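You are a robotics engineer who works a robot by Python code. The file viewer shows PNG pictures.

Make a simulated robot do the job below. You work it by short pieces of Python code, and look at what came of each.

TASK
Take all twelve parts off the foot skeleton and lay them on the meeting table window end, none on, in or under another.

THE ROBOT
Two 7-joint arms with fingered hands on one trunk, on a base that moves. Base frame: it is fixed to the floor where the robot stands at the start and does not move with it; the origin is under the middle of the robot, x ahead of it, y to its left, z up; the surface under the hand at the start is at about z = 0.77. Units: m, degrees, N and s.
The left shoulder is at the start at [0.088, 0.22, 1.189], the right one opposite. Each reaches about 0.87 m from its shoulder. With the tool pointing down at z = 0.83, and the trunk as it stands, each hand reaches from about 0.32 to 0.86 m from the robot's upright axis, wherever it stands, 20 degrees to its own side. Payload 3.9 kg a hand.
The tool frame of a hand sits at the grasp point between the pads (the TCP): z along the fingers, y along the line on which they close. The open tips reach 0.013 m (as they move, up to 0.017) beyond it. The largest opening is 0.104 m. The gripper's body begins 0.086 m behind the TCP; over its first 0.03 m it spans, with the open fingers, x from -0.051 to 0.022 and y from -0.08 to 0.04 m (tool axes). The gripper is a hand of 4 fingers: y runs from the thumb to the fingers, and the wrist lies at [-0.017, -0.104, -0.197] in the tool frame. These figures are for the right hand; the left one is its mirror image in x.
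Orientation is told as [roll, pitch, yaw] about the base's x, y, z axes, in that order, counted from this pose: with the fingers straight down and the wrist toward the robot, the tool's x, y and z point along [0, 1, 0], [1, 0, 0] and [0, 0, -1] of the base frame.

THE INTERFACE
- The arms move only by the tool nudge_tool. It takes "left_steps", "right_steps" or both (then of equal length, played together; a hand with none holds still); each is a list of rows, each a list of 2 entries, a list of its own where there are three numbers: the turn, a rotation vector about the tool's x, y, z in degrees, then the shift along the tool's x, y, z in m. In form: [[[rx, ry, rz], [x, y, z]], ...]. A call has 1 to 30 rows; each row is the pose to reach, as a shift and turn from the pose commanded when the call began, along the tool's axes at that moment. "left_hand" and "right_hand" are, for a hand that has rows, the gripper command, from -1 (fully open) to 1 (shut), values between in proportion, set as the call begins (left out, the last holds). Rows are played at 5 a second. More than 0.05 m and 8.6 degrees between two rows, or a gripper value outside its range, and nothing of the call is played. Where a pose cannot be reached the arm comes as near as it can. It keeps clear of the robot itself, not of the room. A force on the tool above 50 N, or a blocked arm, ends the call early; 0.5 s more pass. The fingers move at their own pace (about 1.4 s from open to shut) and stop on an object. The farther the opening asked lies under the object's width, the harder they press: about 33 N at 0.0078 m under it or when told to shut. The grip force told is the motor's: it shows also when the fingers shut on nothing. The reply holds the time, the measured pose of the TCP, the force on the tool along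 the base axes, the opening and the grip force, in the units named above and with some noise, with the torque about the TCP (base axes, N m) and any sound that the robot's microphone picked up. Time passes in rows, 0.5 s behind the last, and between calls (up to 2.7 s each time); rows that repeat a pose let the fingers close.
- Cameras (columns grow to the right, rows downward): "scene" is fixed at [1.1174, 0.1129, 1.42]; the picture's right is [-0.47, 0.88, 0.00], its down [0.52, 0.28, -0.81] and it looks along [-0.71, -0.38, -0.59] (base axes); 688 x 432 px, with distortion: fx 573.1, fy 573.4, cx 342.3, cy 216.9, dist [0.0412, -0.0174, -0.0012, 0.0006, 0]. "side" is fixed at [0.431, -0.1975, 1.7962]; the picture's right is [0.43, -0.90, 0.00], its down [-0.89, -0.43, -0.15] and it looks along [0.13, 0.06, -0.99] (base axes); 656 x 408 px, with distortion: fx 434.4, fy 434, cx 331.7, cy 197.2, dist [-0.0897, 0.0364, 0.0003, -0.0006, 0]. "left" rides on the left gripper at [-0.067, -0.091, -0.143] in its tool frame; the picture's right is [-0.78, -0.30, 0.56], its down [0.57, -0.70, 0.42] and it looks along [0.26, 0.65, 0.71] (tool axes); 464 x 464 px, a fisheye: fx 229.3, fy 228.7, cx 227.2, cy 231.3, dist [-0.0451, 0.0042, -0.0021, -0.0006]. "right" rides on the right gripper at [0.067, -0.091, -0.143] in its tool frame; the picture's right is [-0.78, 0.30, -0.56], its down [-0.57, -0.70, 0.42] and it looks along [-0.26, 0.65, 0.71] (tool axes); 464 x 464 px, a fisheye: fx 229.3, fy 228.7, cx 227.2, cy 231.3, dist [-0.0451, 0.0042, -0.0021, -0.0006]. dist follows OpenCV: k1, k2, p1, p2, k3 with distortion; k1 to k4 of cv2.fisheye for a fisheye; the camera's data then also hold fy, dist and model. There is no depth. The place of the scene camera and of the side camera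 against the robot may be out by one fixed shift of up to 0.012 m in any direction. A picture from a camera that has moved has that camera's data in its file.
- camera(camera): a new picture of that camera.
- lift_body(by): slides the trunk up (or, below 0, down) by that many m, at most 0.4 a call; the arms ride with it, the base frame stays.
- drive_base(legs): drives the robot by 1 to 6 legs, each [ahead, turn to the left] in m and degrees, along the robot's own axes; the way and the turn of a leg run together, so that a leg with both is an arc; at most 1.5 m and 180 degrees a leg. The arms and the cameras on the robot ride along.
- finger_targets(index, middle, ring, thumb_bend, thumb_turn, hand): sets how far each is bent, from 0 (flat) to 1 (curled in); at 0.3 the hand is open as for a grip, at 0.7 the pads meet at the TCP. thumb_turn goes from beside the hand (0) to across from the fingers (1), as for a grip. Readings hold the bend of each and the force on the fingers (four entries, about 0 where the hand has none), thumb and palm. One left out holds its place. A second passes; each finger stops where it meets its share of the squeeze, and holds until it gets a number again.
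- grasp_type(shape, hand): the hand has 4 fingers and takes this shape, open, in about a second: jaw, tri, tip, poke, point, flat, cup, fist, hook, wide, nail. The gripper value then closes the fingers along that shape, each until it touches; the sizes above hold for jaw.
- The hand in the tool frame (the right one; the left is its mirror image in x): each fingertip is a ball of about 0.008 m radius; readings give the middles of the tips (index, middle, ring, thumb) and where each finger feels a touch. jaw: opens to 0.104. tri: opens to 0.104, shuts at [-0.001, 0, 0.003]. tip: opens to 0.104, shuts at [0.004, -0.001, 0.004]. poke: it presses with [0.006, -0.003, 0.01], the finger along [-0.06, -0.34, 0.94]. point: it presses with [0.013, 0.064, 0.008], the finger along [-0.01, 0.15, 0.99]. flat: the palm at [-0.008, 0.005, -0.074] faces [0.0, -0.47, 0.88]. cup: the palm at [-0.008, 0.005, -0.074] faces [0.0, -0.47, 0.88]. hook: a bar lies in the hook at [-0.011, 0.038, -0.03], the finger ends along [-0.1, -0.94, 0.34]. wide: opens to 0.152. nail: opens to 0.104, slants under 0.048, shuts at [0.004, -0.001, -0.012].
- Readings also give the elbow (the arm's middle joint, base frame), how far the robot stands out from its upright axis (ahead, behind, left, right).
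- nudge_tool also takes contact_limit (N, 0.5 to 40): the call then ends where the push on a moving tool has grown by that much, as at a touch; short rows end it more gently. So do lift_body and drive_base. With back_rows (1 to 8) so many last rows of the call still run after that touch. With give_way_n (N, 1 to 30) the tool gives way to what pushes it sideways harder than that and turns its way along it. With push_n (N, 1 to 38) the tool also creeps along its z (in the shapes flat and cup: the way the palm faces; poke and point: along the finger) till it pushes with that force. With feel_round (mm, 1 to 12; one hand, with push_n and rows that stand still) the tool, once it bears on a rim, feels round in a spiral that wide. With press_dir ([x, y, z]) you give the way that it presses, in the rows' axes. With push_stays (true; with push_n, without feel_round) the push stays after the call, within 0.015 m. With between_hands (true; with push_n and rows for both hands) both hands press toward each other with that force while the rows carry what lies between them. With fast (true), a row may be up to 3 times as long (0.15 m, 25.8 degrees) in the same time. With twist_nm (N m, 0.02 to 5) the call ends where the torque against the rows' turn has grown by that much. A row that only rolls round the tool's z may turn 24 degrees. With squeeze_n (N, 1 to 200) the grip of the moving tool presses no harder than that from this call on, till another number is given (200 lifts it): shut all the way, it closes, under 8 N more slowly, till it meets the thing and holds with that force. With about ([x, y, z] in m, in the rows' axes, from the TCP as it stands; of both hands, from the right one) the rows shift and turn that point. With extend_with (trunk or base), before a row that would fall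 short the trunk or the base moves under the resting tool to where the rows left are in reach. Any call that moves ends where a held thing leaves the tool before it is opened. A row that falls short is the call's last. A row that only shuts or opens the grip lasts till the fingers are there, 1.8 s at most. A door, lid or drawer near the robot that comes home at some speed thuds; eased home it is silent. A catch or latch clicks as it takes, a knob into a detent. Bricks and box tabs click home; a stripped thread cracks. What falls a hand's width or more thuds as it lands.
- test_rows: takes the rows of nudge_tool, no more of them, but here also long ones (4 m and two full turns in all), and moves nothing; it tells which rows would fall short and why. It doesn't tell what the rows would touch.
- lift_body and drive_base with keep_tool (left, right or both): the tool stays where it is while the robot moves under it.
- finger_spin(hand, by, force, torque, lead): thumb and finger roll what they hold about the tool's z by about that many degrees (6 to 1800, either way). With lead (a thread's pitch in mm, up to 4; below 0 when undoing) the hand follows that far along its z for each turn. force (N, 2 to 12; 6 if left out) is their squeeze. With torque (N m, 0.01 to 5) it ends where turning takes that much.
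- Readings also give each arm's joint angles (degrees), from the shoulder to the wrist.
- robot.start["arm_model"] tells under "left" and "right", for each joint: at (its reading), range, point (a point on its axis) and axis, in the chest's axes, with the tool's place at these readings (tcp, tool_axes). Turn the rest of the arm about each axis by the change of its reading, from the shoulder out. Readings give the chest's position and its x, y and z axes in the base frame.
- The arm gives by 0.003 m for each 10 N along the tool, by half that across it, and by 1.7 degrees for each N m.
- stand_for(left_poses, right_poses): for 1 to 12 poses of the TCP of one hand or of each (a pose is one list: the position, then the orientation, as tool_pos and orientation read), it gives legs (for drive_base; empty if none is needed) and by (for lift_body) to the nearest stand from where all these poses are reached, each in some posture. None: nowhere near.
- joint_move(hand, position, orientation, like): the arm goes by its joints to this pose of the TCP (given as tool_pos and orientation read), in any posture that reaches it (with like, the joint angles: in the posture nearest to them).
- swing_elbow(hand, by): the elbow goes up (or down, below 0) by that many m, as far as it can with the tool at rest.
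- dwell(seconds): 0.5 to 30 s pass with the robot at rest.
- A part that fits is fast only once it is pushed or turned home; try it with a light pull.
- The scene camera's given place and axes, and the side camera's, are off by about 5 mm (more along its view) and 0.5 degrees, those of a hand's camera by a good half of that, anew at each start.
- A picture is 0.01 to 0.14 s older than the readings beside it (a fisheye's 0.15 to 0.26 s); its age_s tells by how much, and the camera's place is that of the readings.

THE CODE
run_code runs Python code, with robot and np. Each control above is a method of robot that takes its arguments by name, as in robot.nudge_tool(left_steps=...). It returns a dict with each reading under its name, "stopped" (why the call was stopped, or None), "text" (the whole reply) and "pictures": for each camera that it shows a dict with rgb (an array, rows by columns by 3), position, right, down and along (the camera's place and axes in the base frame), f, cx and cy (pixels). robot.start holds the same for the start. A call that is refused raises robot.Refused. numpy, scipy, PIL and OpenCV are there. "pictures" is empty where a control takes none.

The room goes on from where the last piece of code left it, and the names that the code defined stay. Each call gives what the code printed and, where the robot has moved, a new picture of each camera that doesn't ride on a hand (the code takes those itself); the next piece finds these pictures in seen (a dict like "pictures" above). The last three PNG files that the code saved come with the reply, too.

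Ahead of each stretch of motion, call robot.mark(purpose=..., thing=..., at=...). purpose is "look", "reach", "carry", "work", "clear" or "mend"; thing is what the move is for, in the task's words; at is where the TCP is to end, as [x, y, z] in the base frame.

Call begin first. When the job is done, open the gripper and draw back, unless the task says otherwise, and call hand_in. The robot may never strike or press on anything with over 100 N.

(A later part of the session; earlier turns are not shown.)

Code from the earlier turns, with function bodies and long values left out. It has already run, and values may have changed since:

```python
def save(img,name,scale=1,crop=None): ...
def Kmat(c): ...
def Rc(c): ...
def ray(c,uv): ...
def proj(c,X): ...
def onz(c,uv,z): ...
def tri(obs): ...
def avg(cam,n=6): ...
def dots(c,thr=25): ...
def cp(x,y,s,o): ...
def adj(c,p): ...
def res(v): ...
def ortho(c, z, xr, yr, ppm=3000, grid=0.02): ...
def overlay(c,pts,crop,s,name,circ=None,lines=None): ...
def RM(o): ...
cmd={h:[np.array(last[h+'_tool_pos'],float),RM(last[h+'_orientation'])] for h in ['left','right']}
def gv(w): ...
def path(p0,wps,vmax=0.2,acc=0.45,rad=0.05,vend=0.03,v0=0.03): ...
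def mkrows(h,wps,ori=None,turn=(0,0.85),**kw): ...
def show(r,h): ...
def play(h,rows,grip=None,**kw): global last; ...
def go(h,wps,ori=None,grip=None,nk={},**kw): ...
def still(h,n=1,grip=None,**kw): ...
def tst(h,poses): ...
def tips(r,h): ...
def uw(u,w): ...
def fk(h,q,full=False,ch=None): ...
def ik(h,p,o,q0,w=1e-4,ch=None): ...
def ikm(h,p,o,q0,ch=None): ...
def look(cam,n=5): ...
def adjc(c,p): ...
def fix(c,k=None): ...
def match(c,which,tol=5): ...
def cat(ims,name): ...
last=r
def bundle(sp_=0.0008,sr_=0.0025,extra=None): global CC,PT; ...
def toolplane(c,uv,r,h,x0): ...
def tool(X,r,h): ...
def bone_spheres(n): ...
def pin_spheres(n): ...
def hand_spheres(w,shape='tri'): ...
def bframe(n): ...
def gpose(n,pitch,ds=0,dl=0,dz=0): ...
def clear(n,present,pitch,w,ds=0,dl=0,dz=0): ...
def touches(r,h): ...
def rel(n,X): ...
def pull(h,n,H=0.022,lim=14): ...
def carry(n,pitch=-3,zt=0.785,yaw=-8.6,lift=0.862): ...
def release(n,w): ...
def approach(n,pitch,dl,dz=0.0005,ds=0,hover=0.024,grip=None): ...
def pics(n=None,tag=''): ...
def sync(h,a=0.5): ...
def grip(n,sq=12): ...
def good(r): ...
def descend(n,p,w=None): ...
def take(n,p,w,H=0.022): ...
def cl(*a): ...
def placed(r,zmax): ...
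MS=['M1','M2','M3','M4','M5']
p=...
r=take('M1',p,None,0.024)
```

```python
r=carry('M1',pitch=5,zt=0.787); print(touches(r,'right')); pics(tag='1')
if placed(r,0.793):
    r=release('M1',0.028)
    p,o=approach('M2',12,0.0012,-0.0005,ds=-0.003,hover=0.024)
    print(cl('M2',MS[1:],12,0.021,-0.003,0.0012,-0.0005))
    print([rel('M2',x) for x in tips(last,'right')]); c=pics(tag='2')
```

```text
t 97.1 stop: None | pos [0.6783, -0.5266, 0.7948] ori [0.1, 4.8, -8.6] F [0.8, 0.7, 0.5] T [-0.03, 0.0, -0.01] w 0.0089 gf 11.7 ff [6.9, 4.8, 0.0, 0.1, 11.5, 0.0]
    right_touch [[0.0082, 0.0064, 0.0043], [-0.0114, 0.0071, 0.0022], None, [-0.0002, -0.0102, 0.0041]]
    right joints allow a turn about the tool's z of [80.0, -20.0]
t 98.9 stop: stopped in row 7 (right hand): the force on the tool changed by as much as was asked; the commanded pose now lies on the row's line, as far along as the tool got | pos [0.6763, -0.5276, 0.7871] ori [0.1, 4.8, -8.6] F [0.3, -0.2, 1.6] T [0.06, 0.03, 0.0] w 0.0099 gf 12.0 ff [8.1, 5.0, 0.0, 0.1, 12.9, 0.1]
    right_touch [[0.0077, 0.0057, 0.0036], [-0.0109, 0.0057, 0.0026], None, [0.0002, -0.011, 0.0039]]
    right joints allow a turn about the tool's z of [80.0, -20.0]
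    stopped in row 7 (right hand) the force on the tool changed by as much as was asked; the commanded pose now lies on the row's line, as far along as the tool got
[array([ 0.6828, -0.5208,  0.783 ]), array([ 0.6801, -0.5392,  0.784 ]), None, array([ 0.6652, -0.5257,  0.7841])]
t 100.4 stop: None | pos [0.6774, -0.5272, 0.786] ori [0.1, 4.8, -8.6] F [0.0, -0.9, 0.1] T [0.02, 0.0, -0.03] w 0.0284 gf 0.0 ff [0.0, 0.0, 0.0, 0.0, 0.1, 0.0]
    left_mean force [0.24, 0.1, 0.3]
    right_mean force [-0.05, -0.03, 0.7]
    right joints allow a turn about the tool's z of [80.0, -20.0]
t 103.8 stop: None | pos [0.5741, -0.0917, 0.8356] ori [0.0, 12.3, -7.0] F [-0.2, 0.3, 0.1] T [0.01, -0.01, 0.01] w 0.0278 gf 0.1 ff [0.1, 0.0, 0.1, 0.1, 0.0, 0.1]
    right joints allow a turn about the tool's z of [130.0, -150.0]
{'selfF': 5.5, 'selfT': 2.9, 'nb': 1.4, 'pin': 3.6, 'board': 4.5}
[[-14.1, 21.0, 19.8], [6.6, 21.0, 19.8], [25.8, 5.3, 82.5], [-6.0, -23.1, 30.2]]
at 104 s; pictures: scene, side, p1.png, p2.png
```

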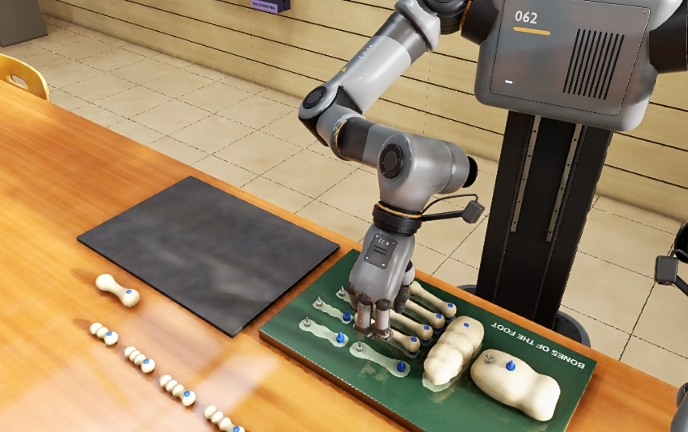

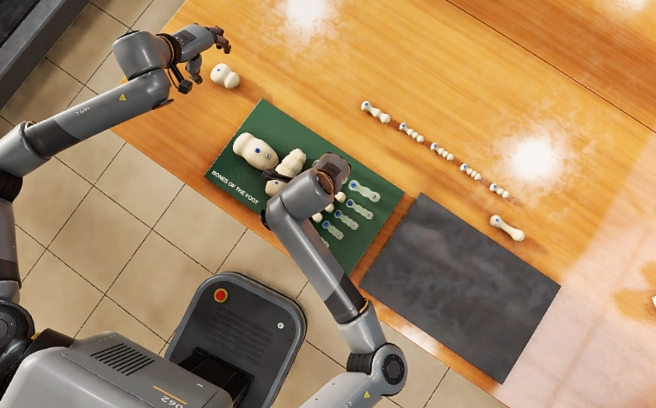

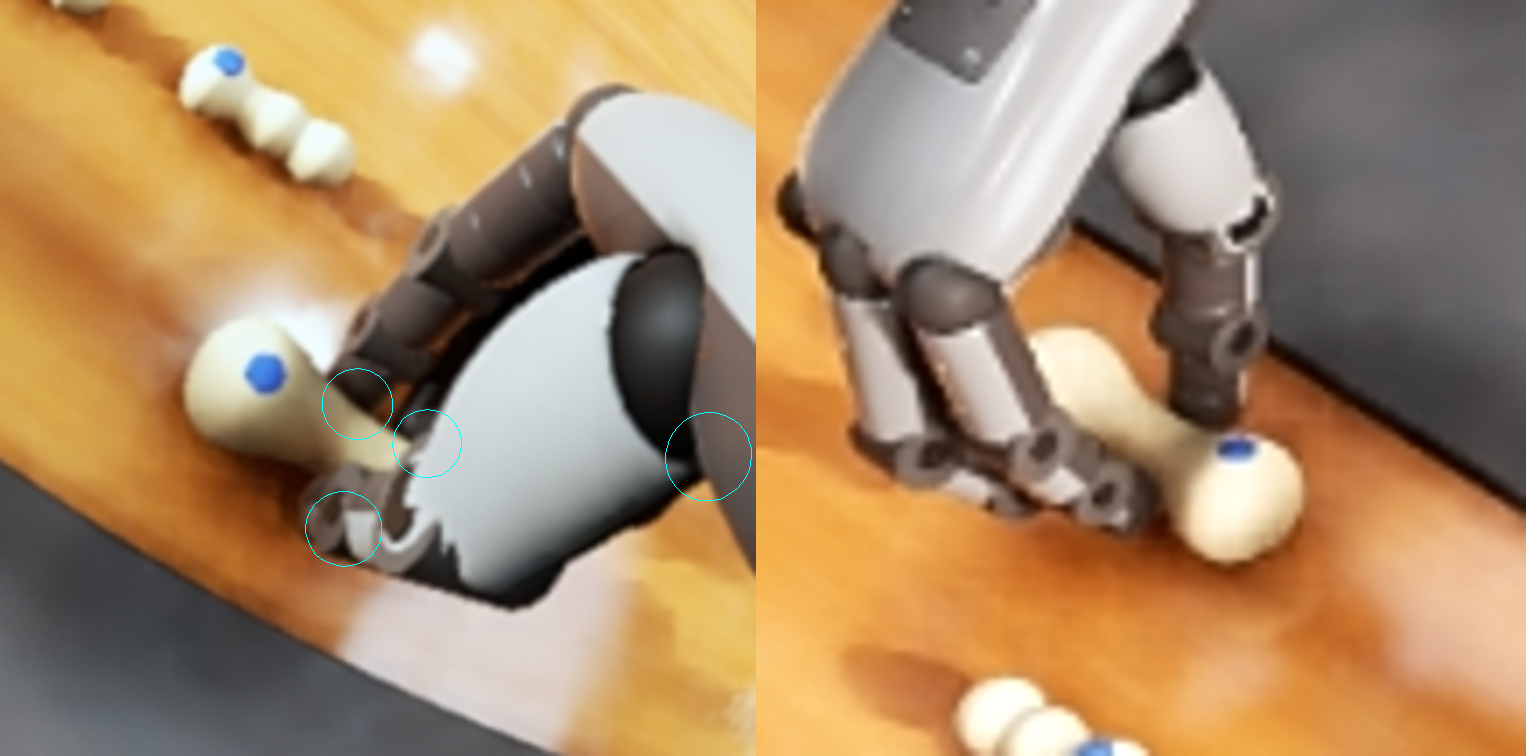

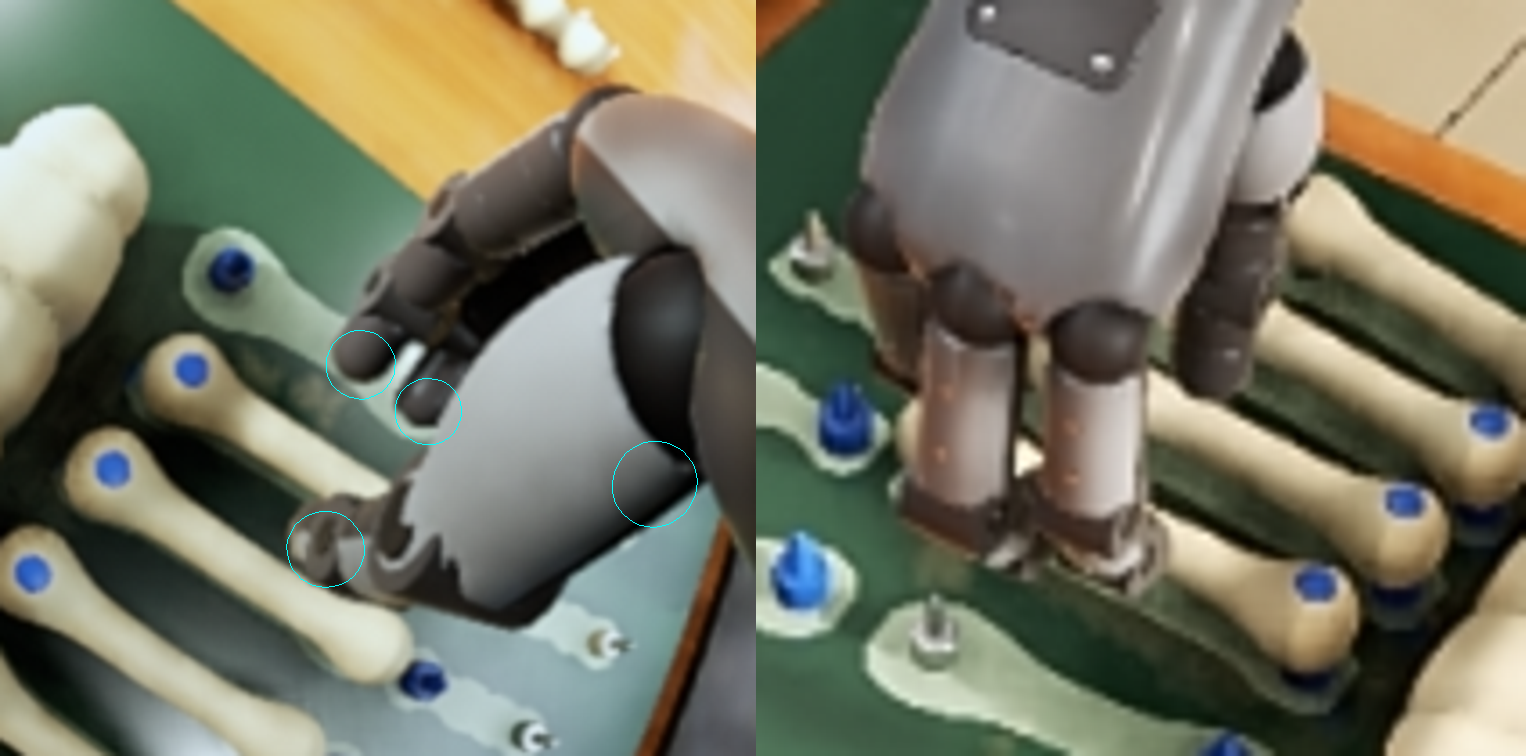

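```python
r=take('M2',p,0.022,0.024)
```

```text
t 105.5 stop: None | pos [0.5758, -0.0958, 0.8109] ori [0.0, 12.3, -7.0] F [0.6, 0.5, -0.4] T [0.01, -0.03, 0.01] w 0.0208 gf 0.0 ff [0.0, 0.0, 0.0, 0.0, 0.1, 0.0]
    right joints allow a turn about the tool's z of [130.0, -150.0]
  tips [[-9.9, 19.5, -4.7], [9.5, 19.3, -5.3], [-1.5, -16.9, 4.2]] touch [None, None, None, None] None
t 106.6 stop: None | pos [0.5758, -0.0955, 0.8113] ori [0.0, 12.3, -7.0] F [0.2, -0.3, 0.7] T [0.01, 0.01, 0.02] w 0.0074 gf 12.2 ff [4.2, 4.7, 0.1, 0.1, 9.2, 0.0]
    left_mean force [0.4, 0.07, 0.0]
    right_mean force [0.11, -0.25, 0.11]
    right_touch [[0.0078, 0.0053, 0.0052], [-0.011, 0.0069, 0.0051], None, [-0.0001, -0.0074, 0.0039]]
    right joints allow a turn about the tool's z of [130.0, -150.0]
  tips [[-9.6, 11.9, -1.9], [8.8, 12.4, -2.4], [-1.2, -10.9, 3.9]] touch [[-9.6, 6.4, -2.2], [9.2, 8.0, -2.5], None, [-1.7, -5.7, 1.7]] [[0.0078, 0.0053, 0.0052], [-0.011, 0.0069, 0.0051], None, [-0.0001, -0.0074, 0.0039]]
t 108.0 stop: None | pos [0.5762, -0.0948, 0.8328] ori [0.0, 12.2, -6.9] F [-0.2, 0.7, -0.1] T [-0.01, -0.02, 0.0] w 0.0072 gf 12.2 ff [5.8, 5.1, 0.1, 0.0, 11.6, 0.0]
    right_touch [[0.0075, 0.0057, 0.0057], [-0.0112, 0.0062, 0.0065], None, [-0.0002, -0.0074, 0.0033]]
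    right joints allow a turn about the tool's z of [130.0, -150.0]
[[0.0075, 0.0057, 0.0057], [-0.0112, 0.0062, 0.0065], None, [-0.0002, -0.0074, 0.0033]]
at 108 s; pictures: scene, side, p1.png, p2.png
```

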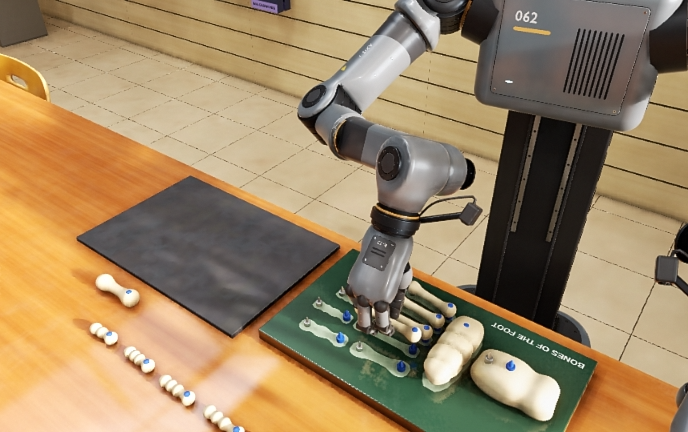

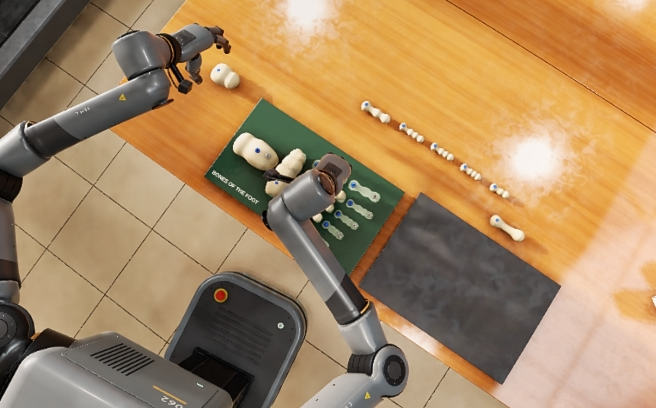

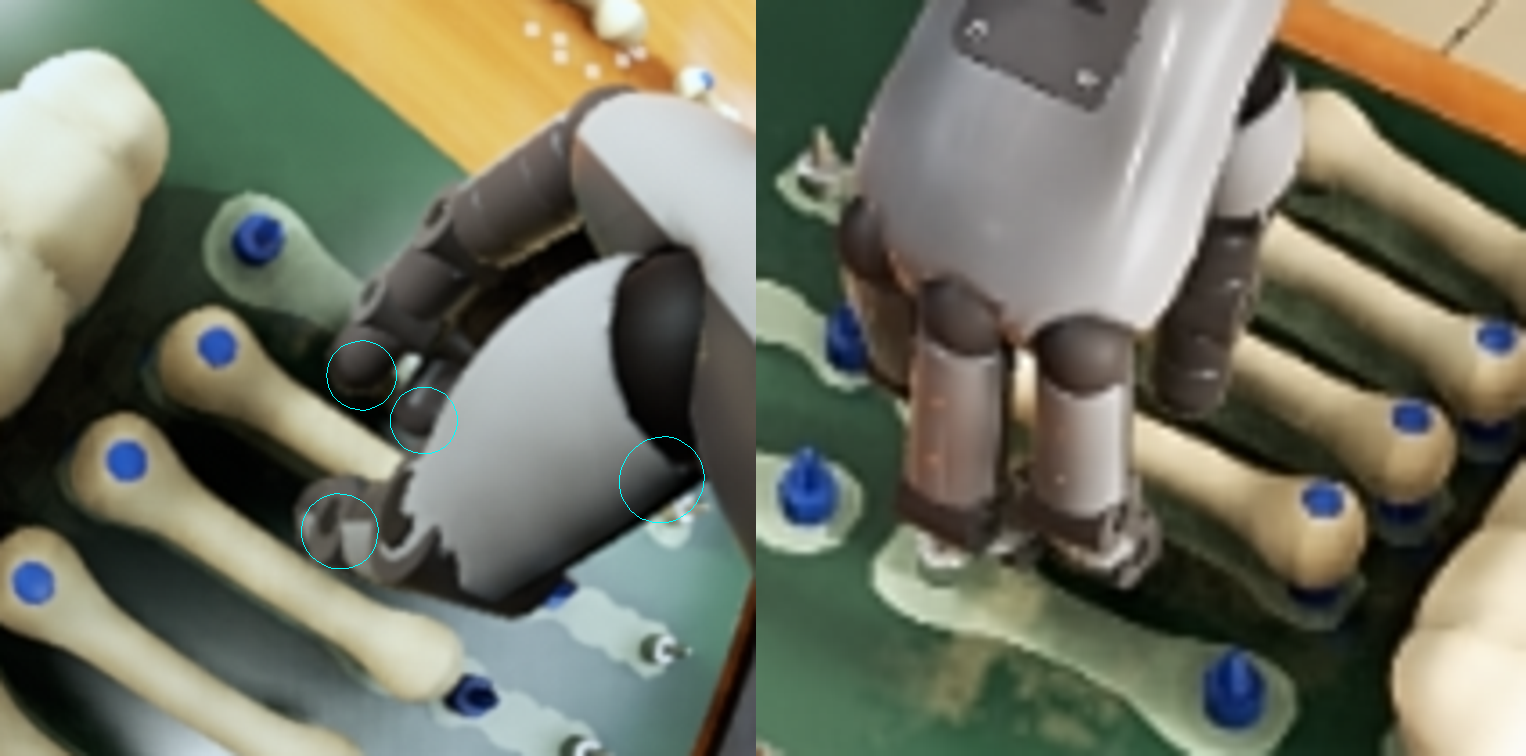

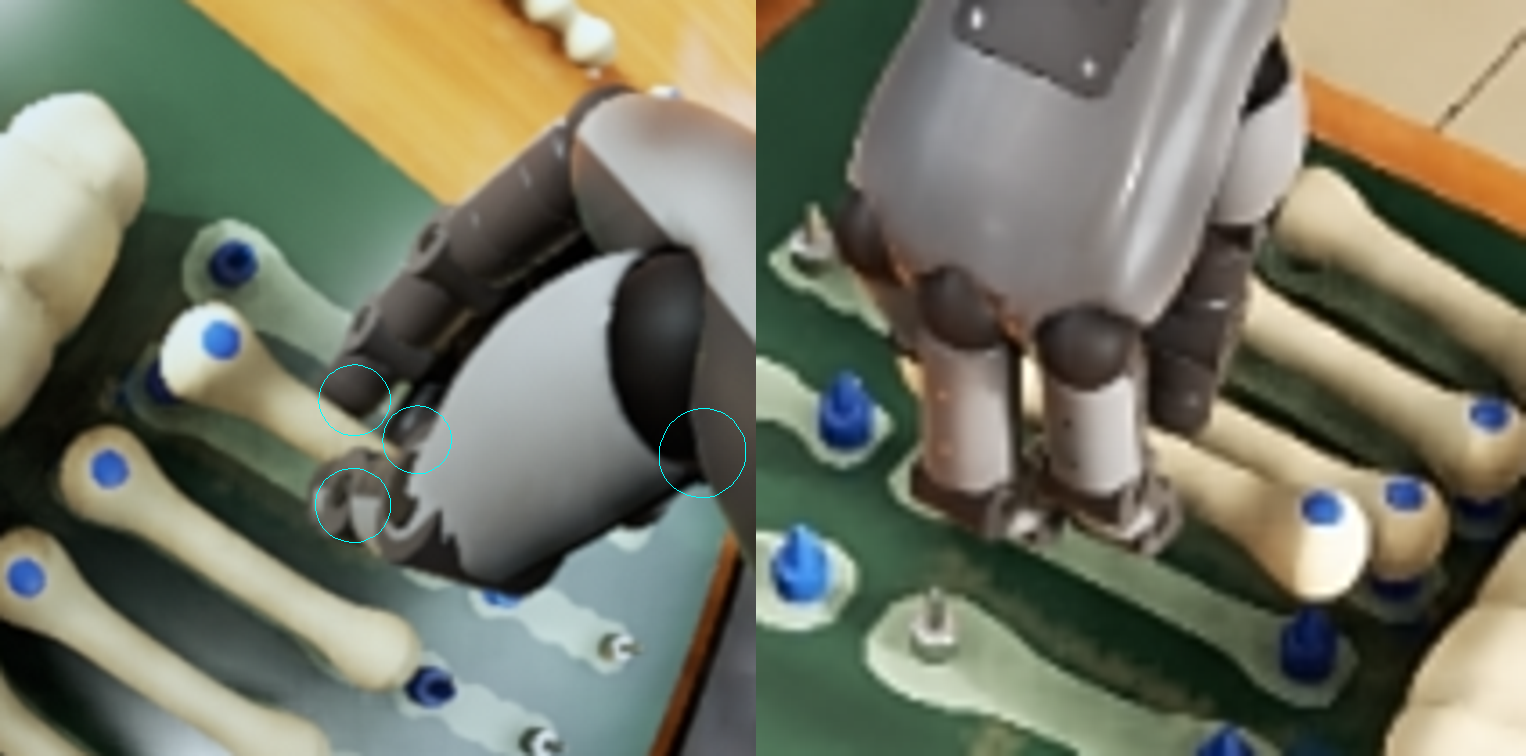

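```python
r=carry('M2',pitch=5,zt=0.785); print(touches(r,'right'))
if placed(r,0.791):
    r=release('M2',0.022)
    p,o=approach('M3',12,0.0014,-0.001,ds=0,hover=0.024)
    if not last['stopped']: r=take('M3',p,None,0.024)
```

```text
t 110.9 stop: None | pos [0.695, -0.3971, 0.795] ori [0.3, 5.1, -8.3] F [0.1, -0.1, -1.0] T [-0.02, -0.01, -0.02] w 0.0072 gf 12.5 ff [5.3, 4.3, 0.0, 0.0, 10.9, 0.0]
    right_touch [[0.0082, 0.0065, 0.0059], [-0.0111, 0.0061, 0.0059], None, [0.0005, -0.0073, 0.0043]]
    right joints allow a turn about the tool's z of [80.0, -50.0]
t 112.7 stop: stopped in row 6 (right hand): the force on the tool changed by as much as was asked; the commanded pose now lies on the row's line, as far along as the tool got | pos [0.6942, -0.3988, 0.7855] ori [0.3, 5.0, -8.4] F [0.7, 1.0, 1.0] T [-0.01, -0.01, -0.01] w 0.0073 gf 11.7 ff [5.4, 4.9, 0.0, 0.1, 10.6, 0.0]
    right_touch [[0.0086, 0.0052, 0.0059], [-0.0108, 0.0053, 0.0058], None, [-0.0001, -0.0069, 0.0048]]
    right joints allow a turn about the tool's z of [80.0, -50.0]
    stopped in row 6 (right hand) the force on the tool changed by as much as was asked; the commanded pose now lies on the row's line, as far along as the tool got
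[array([ 0.7001, -0.3909,  0.7792]), array([ 0.6973, -0.4102,  0.7792]), None, array([ 0.687 , -0.3978,  0.7813])]
t 114.1 stop: None | pos [0.6954, -0.3983, 0.7846] ori [0.5, 5.0, -8.3] F [-0.1, -0.1, 0.0] T [0.01, 0.02, -0.02] w 0.0234 gf 0.0 ff [0.0, 0.0, 0.0, 0.0, 0.0, 0.0]
    left_mean force [0.02, 0.0, 0.23]
    right_mean force [-0.01, -0.25, 0.37]
    right joints allow a turn about the tool's z of [80.0, -50.0]
t 117.1 stop: None | pos [0.5442, -0.0856, 0.8336] ori [0.0, 11.8, -10.5] F [-0.4, -0.6, 0.4] T [0.02, -0.01, 0.0] w 0.0238 gf 0.0 ff [0.0, 0.0, 0.1, 0.1, 0.1, 0.1]
    right joints allow a turn about the tool's z of [100.0, -230.0]
t 118.7 stop: None | pos [0.5468, -0.087, 0.8103] ori [0.0, 11.8, -10.5] F [-0.2, 0.8, -0.3] T [0.0, 0.03, 0.03] w 0.0238 gf 0.1 ff [0.0, 0.1, 0.0, 0.1, 0.0, 0.0]
    right joints allow a turn about the tool's z of [100.0, -230.0]
  tips [[-7.8, 23.3, -4.6], [10.3, 22.3, -3.5], [-0.5, -15.5, 3.7]] touch [None, None, None, None] None
t 120.2 stop: None | pos [0.5465, -0.0866, 0.8107] ori [0.0, 11.8, -10.5] F [0.1, -0.2, -0.1] T [0.0, -0.01, -0.02] w 0.0083 gf 12.1 ff [3.9, 4.1, 0.1, 0.1, 7.6, 0.1]
    left_mean force [0.1, 0.21, -0.2]
    right_mean force [0.06, -0.06, 0.21]
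    right_touch [[0.0077, 0.0043, 0.0051], [-0.0111, 0.0044, 0.0046], None, [0.0, -0.0103, 0.005]]
    right joints allow a turn about the tool's z of [100.0, -230.0]
  tips [[-8.6, 13.1, -1.6], [11.3, 12.8, -2.3], [-0.4, -11.6, 4.6]] touch [[-8.1, 7.8, -2.1], [10.7, 8.0, -1.6], None, [-0.4, -6.5, 1.0]] [[0.0077, 0.0043, 0.0051], [-0.0111, 0.0044, 0.0046], None, [0.0, -0.0103, 0.005]]
t 121.5 stop: None | pos [0.545, -0.0865, 0.8328] ori [0.0, 11.8, -10.5] F [0.3, 0.1, -0.6] T [-0.02, -0.03, 0.03] w 0.0075 gf 12.8 ff [5.5, 5.7, 0.1, 0.0, 11.3, 0.0]
    right_touch [[0.0081, 0.0038, 0.0055], [-0.0109, 0.0032, 0.0047], None, [-0.0002, -0.0103, 0.004]]
    right joints allow a turn about the tool's z of [100.0, -230.0]
[[0.0081, 0.0038, 0.0055], [-0.0109, 0.0032, 0.0047], None, [-0.0002, -0.0103, 0.004]]
at 122 s; pictures: scene, side, p1.png, p2.png
```

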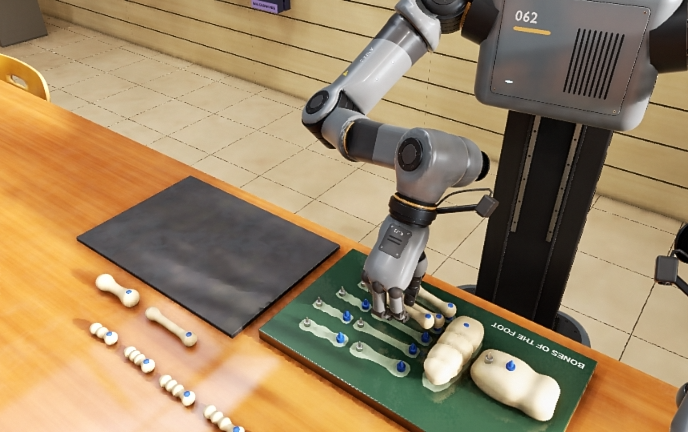

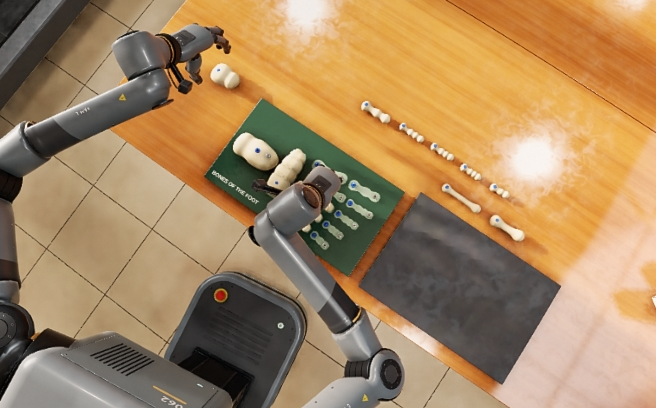

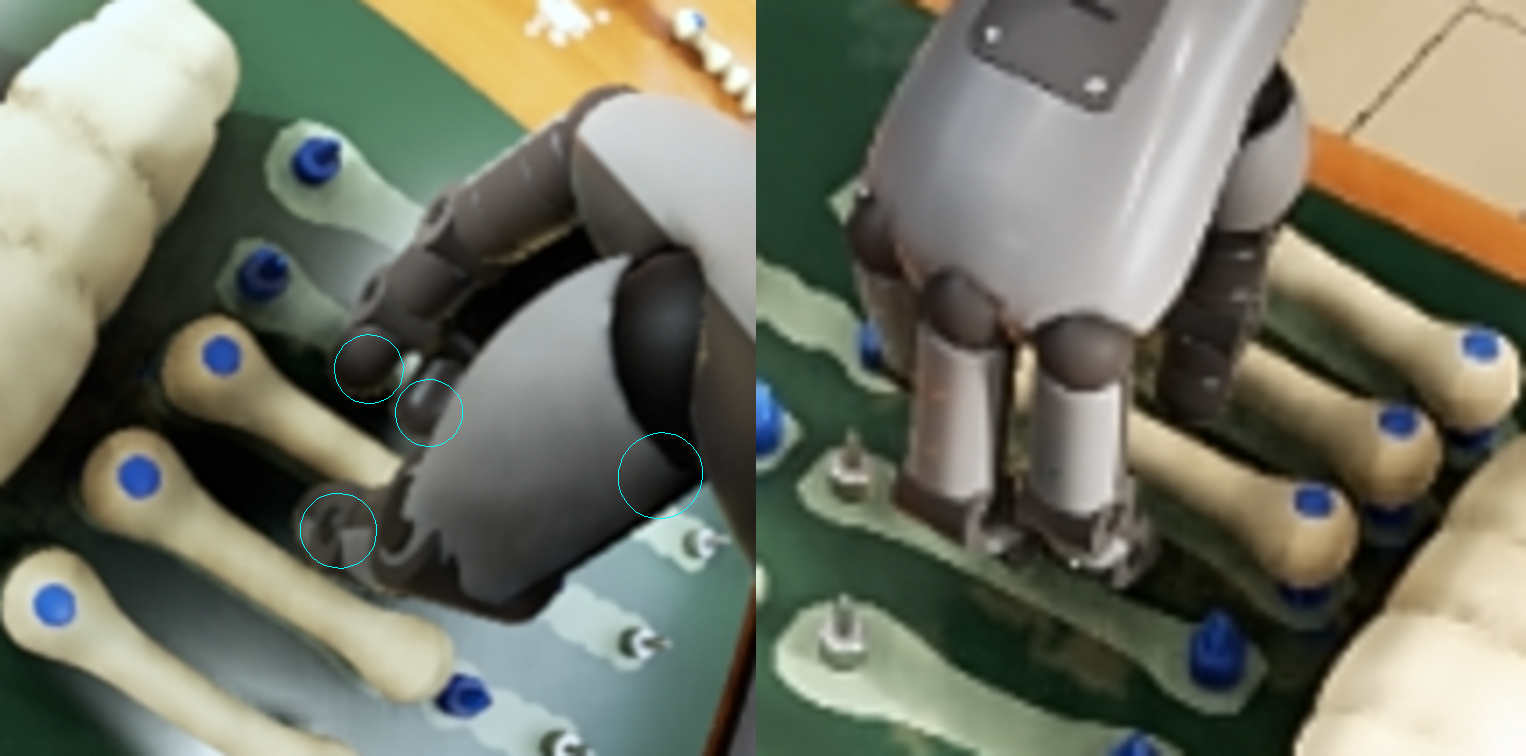

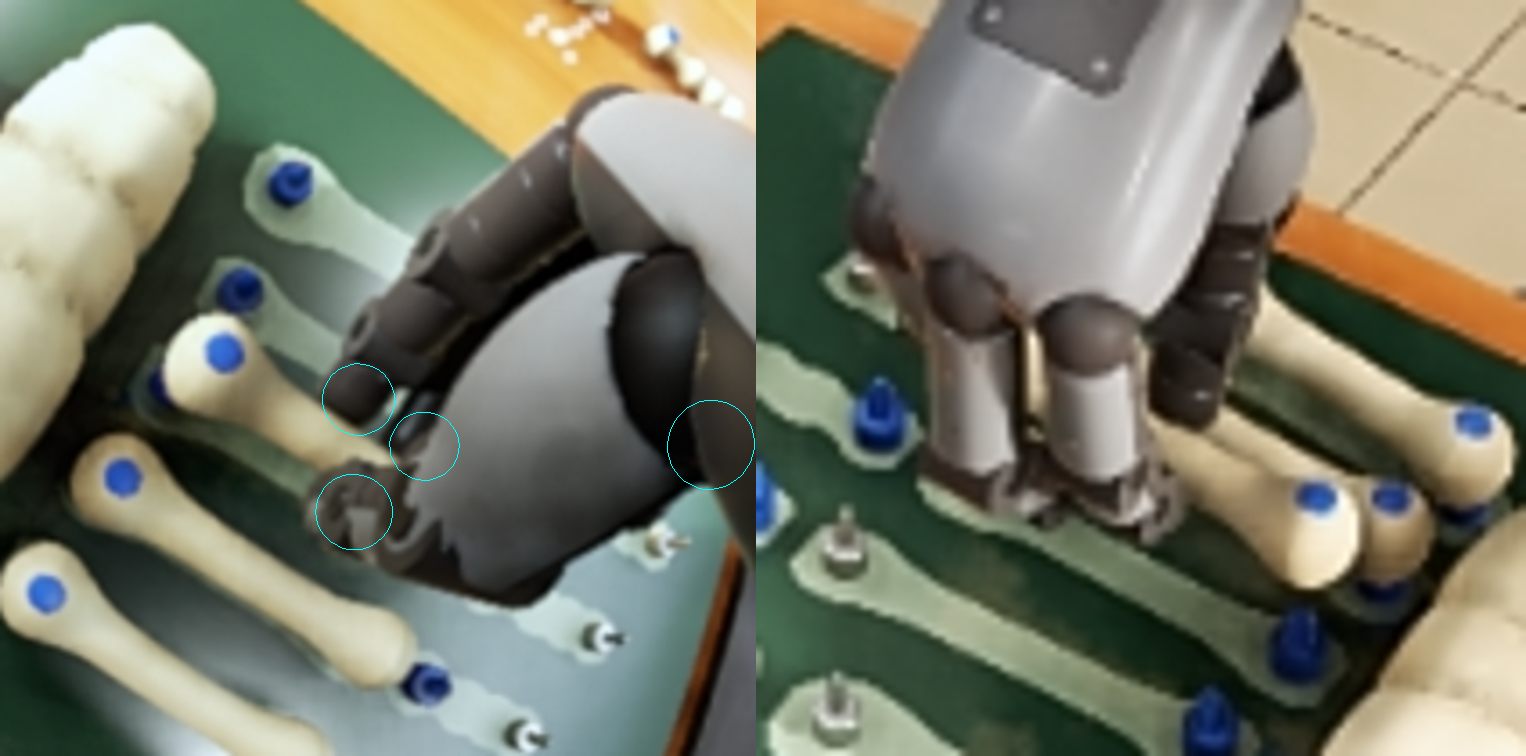

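```python
r=carry('M3',pitch=5,zt=0.784); print(touches(r,'right'))
if placed(r,0.791):
    r=release('M3',0.022)
    p,o=approach('M4',12,0.0012,-0.001,ds=0,hover=0.024)
    if not last['stopped']: r=take('M4',p,None,0.024)
```

```text
t 124.0 stop: None | pos [0.7106, -0.2641, 0.7955] ori [-0.2, 5.2, -8.6] F [-0.5, -0.1, 0.5] T [0.01, 0.04, -0.02] w 0.0075 gf 11.7 ff [5.4, 5.4, 0.0, 0.1, 10.9, 0.0]
    right_touch [[0.0085, 0.0038, 0.0054], [-0.0107, 0.0025, 0.0048], None, [0.0005, -0.0104, 0.0046]]
    right joints allow a turn about the tool's z of [70.0, -70.0]
t 125.9 stop: stopped in row 7 (right hand): the force on the tool changed by as much as was asked; the commanded pose now lies on the row's line, as far along as the tool got | pos [0.7092, -0.2629, 0.7843] ori [-0.2, 5.2, -8.6] F [-0.1, 0.4, 0.5] T [0.04, 0.02, 0.02] w 0.0079 gf 12.1 ff [5.6, 5.4, 0.0, 0.0, 11.7, 0.0]
    right_touch [[0.0085, 0.0037, 0.0043], [-0.0121, 0.0025, 0.0043], None, [0.0001, -0.01, 0.004]]
    right joints allow a turn about the tool's z of [70.0, -70.0]
    stopped in row 7 (right hand) the force on the tool changed by as much as was asked; the commanded pose now lies on the row's line, as far along as the tool got
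[array([ 0.7137, -0.255 ,  0.7797]), array([ 0.7095, -0.2752,  0.7798]), None, array([ 0.699 , -0.2613,  0.7812])]
t 127.2 stop: None | pos [0.7093, -0.2628, 0.7844] ori [-0.2, 5.2, -8.6] F [-0.3, -0.2, 1.3] T [0.02, 0.02, -0.01] w 0.0236 gf 0.1 ff [0.8, 0.0, 0.1, 0.0, 0.0, 0.0]
    left_mean force [0.01, 0.12, 0.11]
    right_mean force [-0.07, -0.05, 0.76]
    right_touch [[0.0128, 0.0206, 0.0128], None, None, None]
    right joints allow a turn about the tool's z of [70.0, -70.0]
t 130.0 stop: None | pos [0.512, -0.0752, 0.8336] ori [0.0, 11.9, -14.2] F [-0.3, -0.8, -0.2] T [-0.01, -0.01, -0.01] w 0.0212 gf 0.1 ff [0.0, 0.1, 0.0, 0.1, 0.0, 0.0]
    right joints allow a turn about the tool's z of [120.0, -250.0]
t 131.6 stop: None | pos [0.5127, -0.0756, 0.8088] ori [0.0, 11.9, -14.2] F [0.7, 0.0, 0.2] T [0.03, -0.01, 0.0] w 0.0212 gf 0.0 ff [0.1, 0.0, 0.1, 0.0, 0.1, 0.0]
    right joints allow a turn about the tool's z of [90.0, -240.0]
  tips [[-7.2, 18.8, -5.9], [11.0, 19.3, -6.4], [0.2, -19.3, 2.7]] touch [None, None, None, None] None
t 133.1 stop: None | pos [0.5125, -0.0757, 0.8086] ori [0.0, 11.9, -14.2] F [0.3, 1.1, -0.2] T [0.03, 0.01, -0.01] w 0.0076 gf 12.3 ff [6.3, 4.8, 0.0, 0.0, 11.8, 0.0]
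    left_mean force [-0.01, 0.28, -0.06]
    right_mean force [-0.02, 0.21, 0.32]
    right_touch [[0.0086, 0.0052, 0.0041], [-0.0108, 0.0054, 0.0035], None, [-0.0006, -0.0082, 0.0042]]
    right joints allow a turn about the tool's z of [90.0, -240.0]
  tips [[-7.7, 10.2, -4.3], [11.3, 11.1, -4.6], [0.9, -12.5, 1.3]] touch [[-8.3, 5.9, -3.5], [11.1, 6.1, -3.0], None, [0.9, -7.3, -0.8]] [[0.0086, 0.0052, 0.0041], [-0.0108, 0.0054, 0.0035], None, [-0.0006, -0.0082, 0.0042]]
t 134.5 stop: None | pos [0.5128, -0.0771, 0.8313] ori [0.0, 11.9, -14.2] F [-0.3, -0.5, 0.1] T [0.0, 0.0, 0.02] w 0.0076 gf 11.7 ff [6.6, 4.9, 0.0, 0.0, 11.5, 0.1]
    right_touch [[0.0081, 0.0053, 0.0037], [-0.0114, 0.0055, 0.0031], None, [-0.0002, -0.0085, 0.0027]]
    right joints allow a turn about the tool's z of [90.0, -250.0]
[[0.0081, 0.0053, 0.0037], [-0.0114, 0.0055, 0.0031], None, [-0.0002, -0.0085, 0.0027]]
at 134 s; pictures: scene, side, p1.png, p2.png
```

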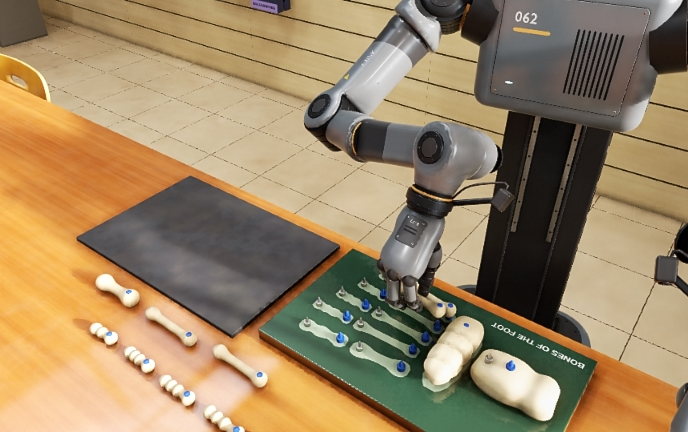

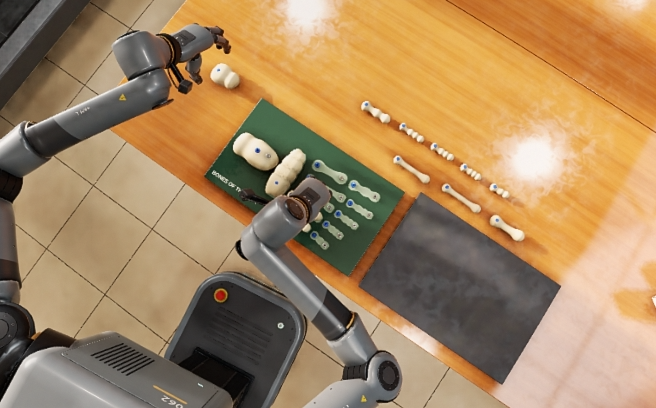

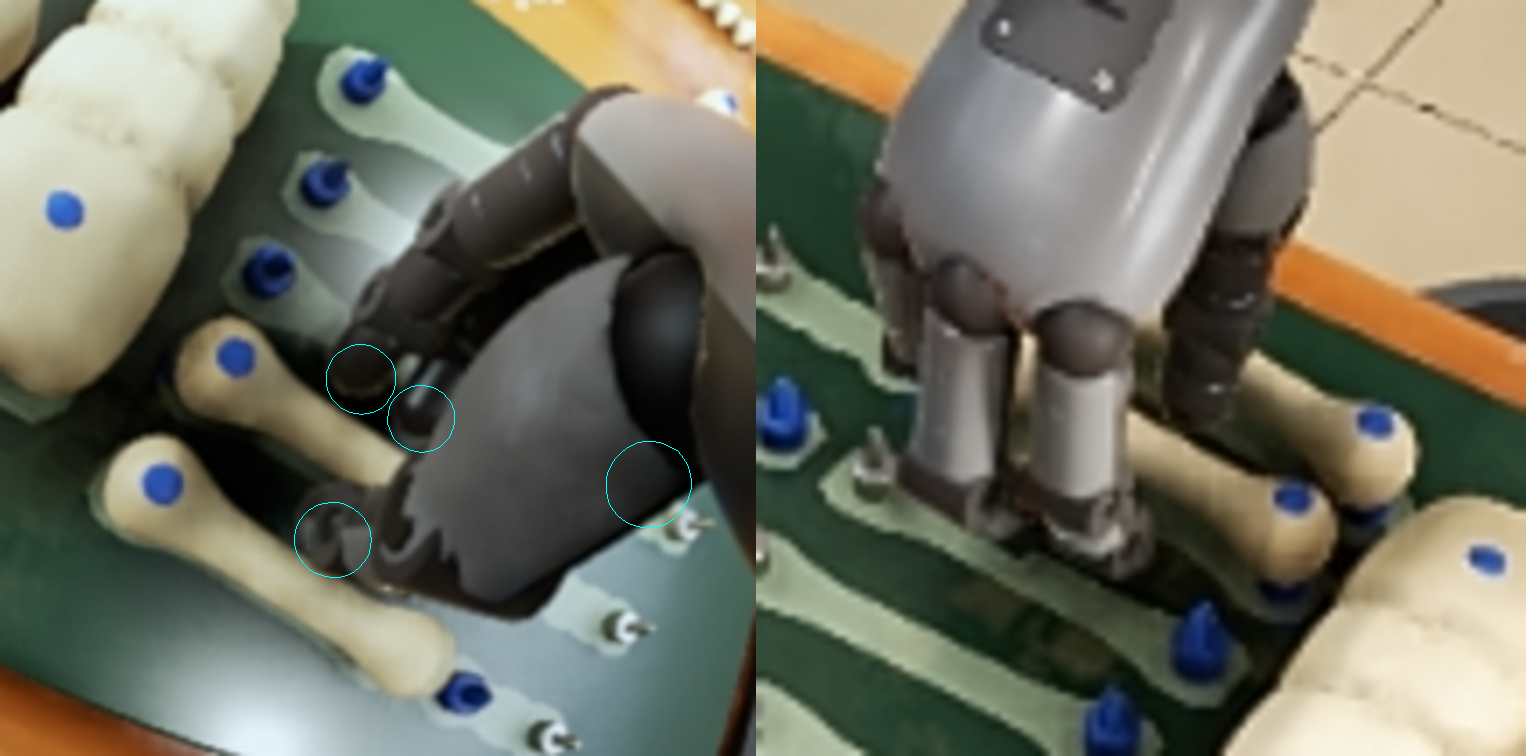

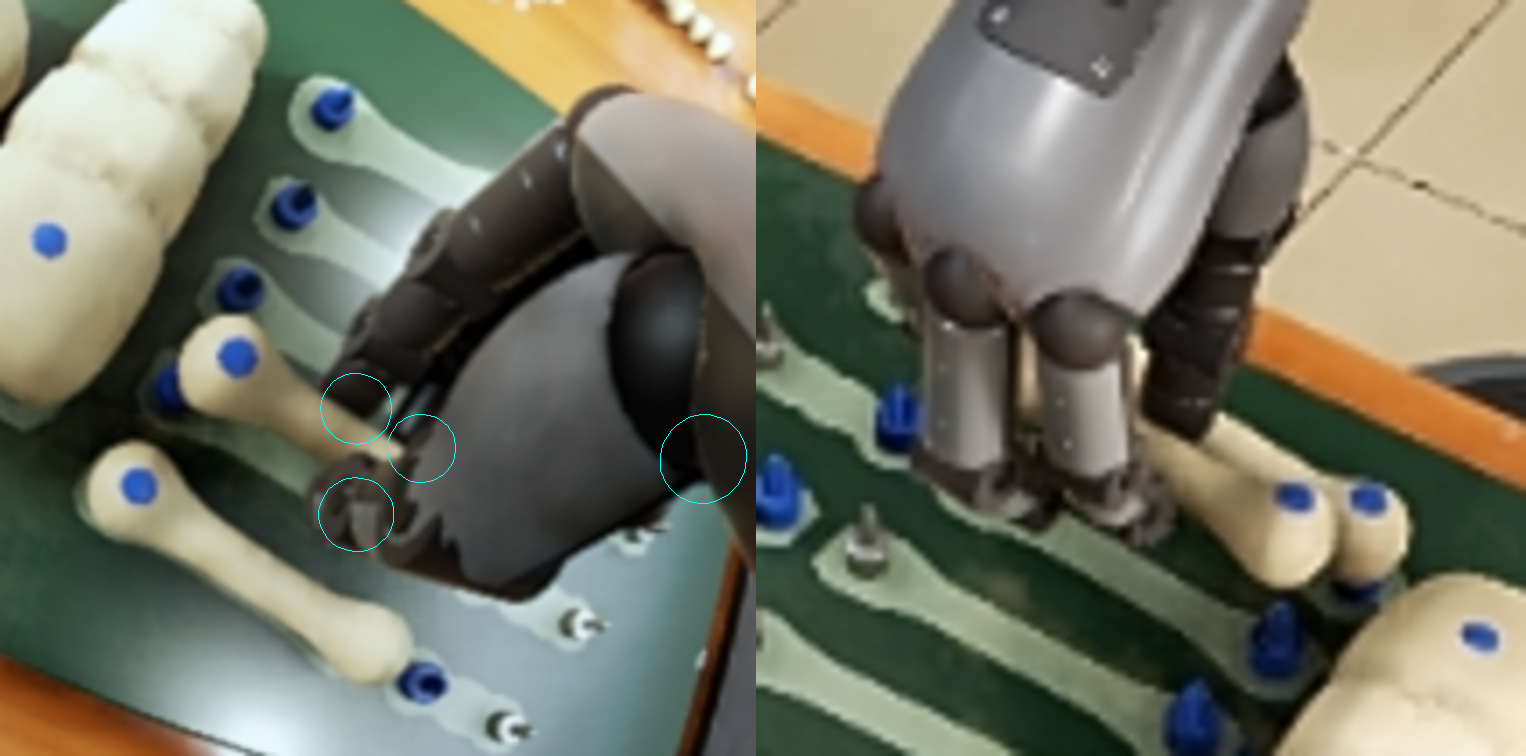

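```python
r=carry('M4',pitch=3,zt=0.783); print(touches(r,'right'))
if placed(r,0.791):
    r=release('M4',0.025)
    p,o=approach('M5',0,0.0,-0.001,ds=0,hover=0.024)
    if not last['stopped']: r=take('M5',p,None,0.024)
```

```text
t 136.6 stop: None | pos [0.7236, -0.1352, 0.7942] ori [0.0, 3.0, -8.8] F [0.1, 0.3, -0.3] T [0.02, -0.02, -0.02] w 0.0076 gf 11.4 ff [6.4, 5.0, 0.0, 0.0, 11.5, 0.0]
    right_touch [[0.0086, 0.0049, 0.0038], [-0.0114, 0.0051, 0.0034], None, [0.0005, -0.0081, 0.0028]]
    right joints allow a turn about the tool's z of [60.0, -70.0]
t 138.5 stop: stopped in row 7 (right hand): the force on the tool changed by as much as was asked; the commanded pose now lies on the row's line, as far along as the tool got | pos [0.7234, -0.1356, 0.7835] ori [0.0, 3.0, -8.8] F [-0.3, -0.6, 0.9] T [0.01, -0.03, -0.02] w 0.0076 gf 11.8 ff [6.9, 5.0, 0.0, 0.0, 11.9, 0.1]
    right_touch [[0.0085, 0.0055, 0.0038], [-0.0122, 0.0045, 0.0025], None, [-0.0002, -0.0078, 0.0037]]
    right joints allow a turn about the tool's z of [60.0, -70.0]
    stopped in row 7 (right hand) the force on the tool changed by as much as was asked; the commanded pose now lies on the row's line, as far along as the tool got
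[array([ 0.7299, -0.128 ,  0.7794]), array([ 0.7258, -0.1483,  0.7808]), None, array([ 0.7155, -0.1346,  0.7802])]
t 140.2 stop: None | pos [0.7234, -0.1355, 0.7839] ori [0.1, 3.0, -8.8] F [0.7, -0.5, 0.8] T [0.0, -0.05, 0.0] w 0.0245 gf 0.1 ff [1.6, 0.0, 0.0, 0.0, 0.0, 0.0]
    left_mean force [0.04, -0.16, 0.16]
    right_mean force [0.22, -0.14, 1.01]
    right_touch [[0.0134, 0.0224, 0.0129], None, None, None]
    right joints allow a turn about the tool's z of [60.0, -70.0]
t 142.6 stop: None | pos [0.4795, -0.0637, 0.834] ori [0.1, -0.1, -17.1] F [0.2, 0.0, -0.1] T [-0.01, 0.01, 0.0] w 0.0241 gf 0.1 ff [0.1, 0.0, 0.0, 0.0, 0.0, 0.0]
    right joints allow a turn about the tool's z of [10.0, -270.0]
t 144.2 stop: None | pos [0.4802, -0.0658, 0.8095] ori [0.2, 0.0, -17.1] F [0.5, -0.7, 0.5] T [-0.03, 0.01, -0.01] w 0.0241 gf 0.1 ff [0.0, 0.1, 0.0, 0.0, 0.1, 0.0]
    right joints allow a turn about the tool's z of [20.0, -270.0]
  tips [[-7.4, 20.9, -1.1], [11.5, 20.5, -1.8], [0.8, -21.7, -0.8]] touch [None, None, None, None] None
t 145.3 stop: None | pos [0.4802, -0.0656, 0.8097] ori [0.2, 0.0, -17.1] F [0.0, 1.3, 0.6] T [0.05, -0.01, 0.02] w 0.0073 gf 12.0 ff [5.3, 2.8, 0.0, 0.0, 8.4, 0.1]
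    left_mean force [-0.14, 0.21, -0.11]
    right_mean force [0.41, -0.22, 0.01]
    right_touch [[0.0085, 0.0054, 0.0048], [-0.0107, 0.006, 0.0034], None, [-0.0007, -0.0073, 0.0053]]
    right joints allow a turn about the tool's z of [20.0, -270.0]
  tips [[-8.2, 11.3, -2.7], [12.2, 12.8, -1.1], [1.3, -12.7, -0.2]] touch [[-7.7, 5.8, -2.1], [11.5, 6.5, -0.8], None, [1.6, -6.8, -2.6]] [[0.0085, 0.0054, 0.0048], [-0.0107, 0.006, 0.0034], None, [-0.0007, -0.0073, 0.0053]]
t 146.8 stop: None | pos [0.4799, -0.0659, 0.83] ori [0.2, 0.0, -17.1] F [0.3, -0.3, -0.3] T [-0.03, -0.01, -0.03] w 0.008 gf 11.6 ff [7.0, 5.1, 0.0, 0.0, 11.7, 0.0]
    right_touch [[0.0079, 0.006, 0.004], [-0.0104, 0.0068, 0.0044], None, [-0.0001, -0.0082, 0.0057]]
    right joints allow a turn about the tool's z of [10.0, -270.0]
[[0.0079, 0.006, 0.004], [-0.0104, 0.0068, 0.0044], None, [-0.0001, -0.0082, 0.0057]]
at 147 s; pictures: scene, side, p1.png, p2.png
```

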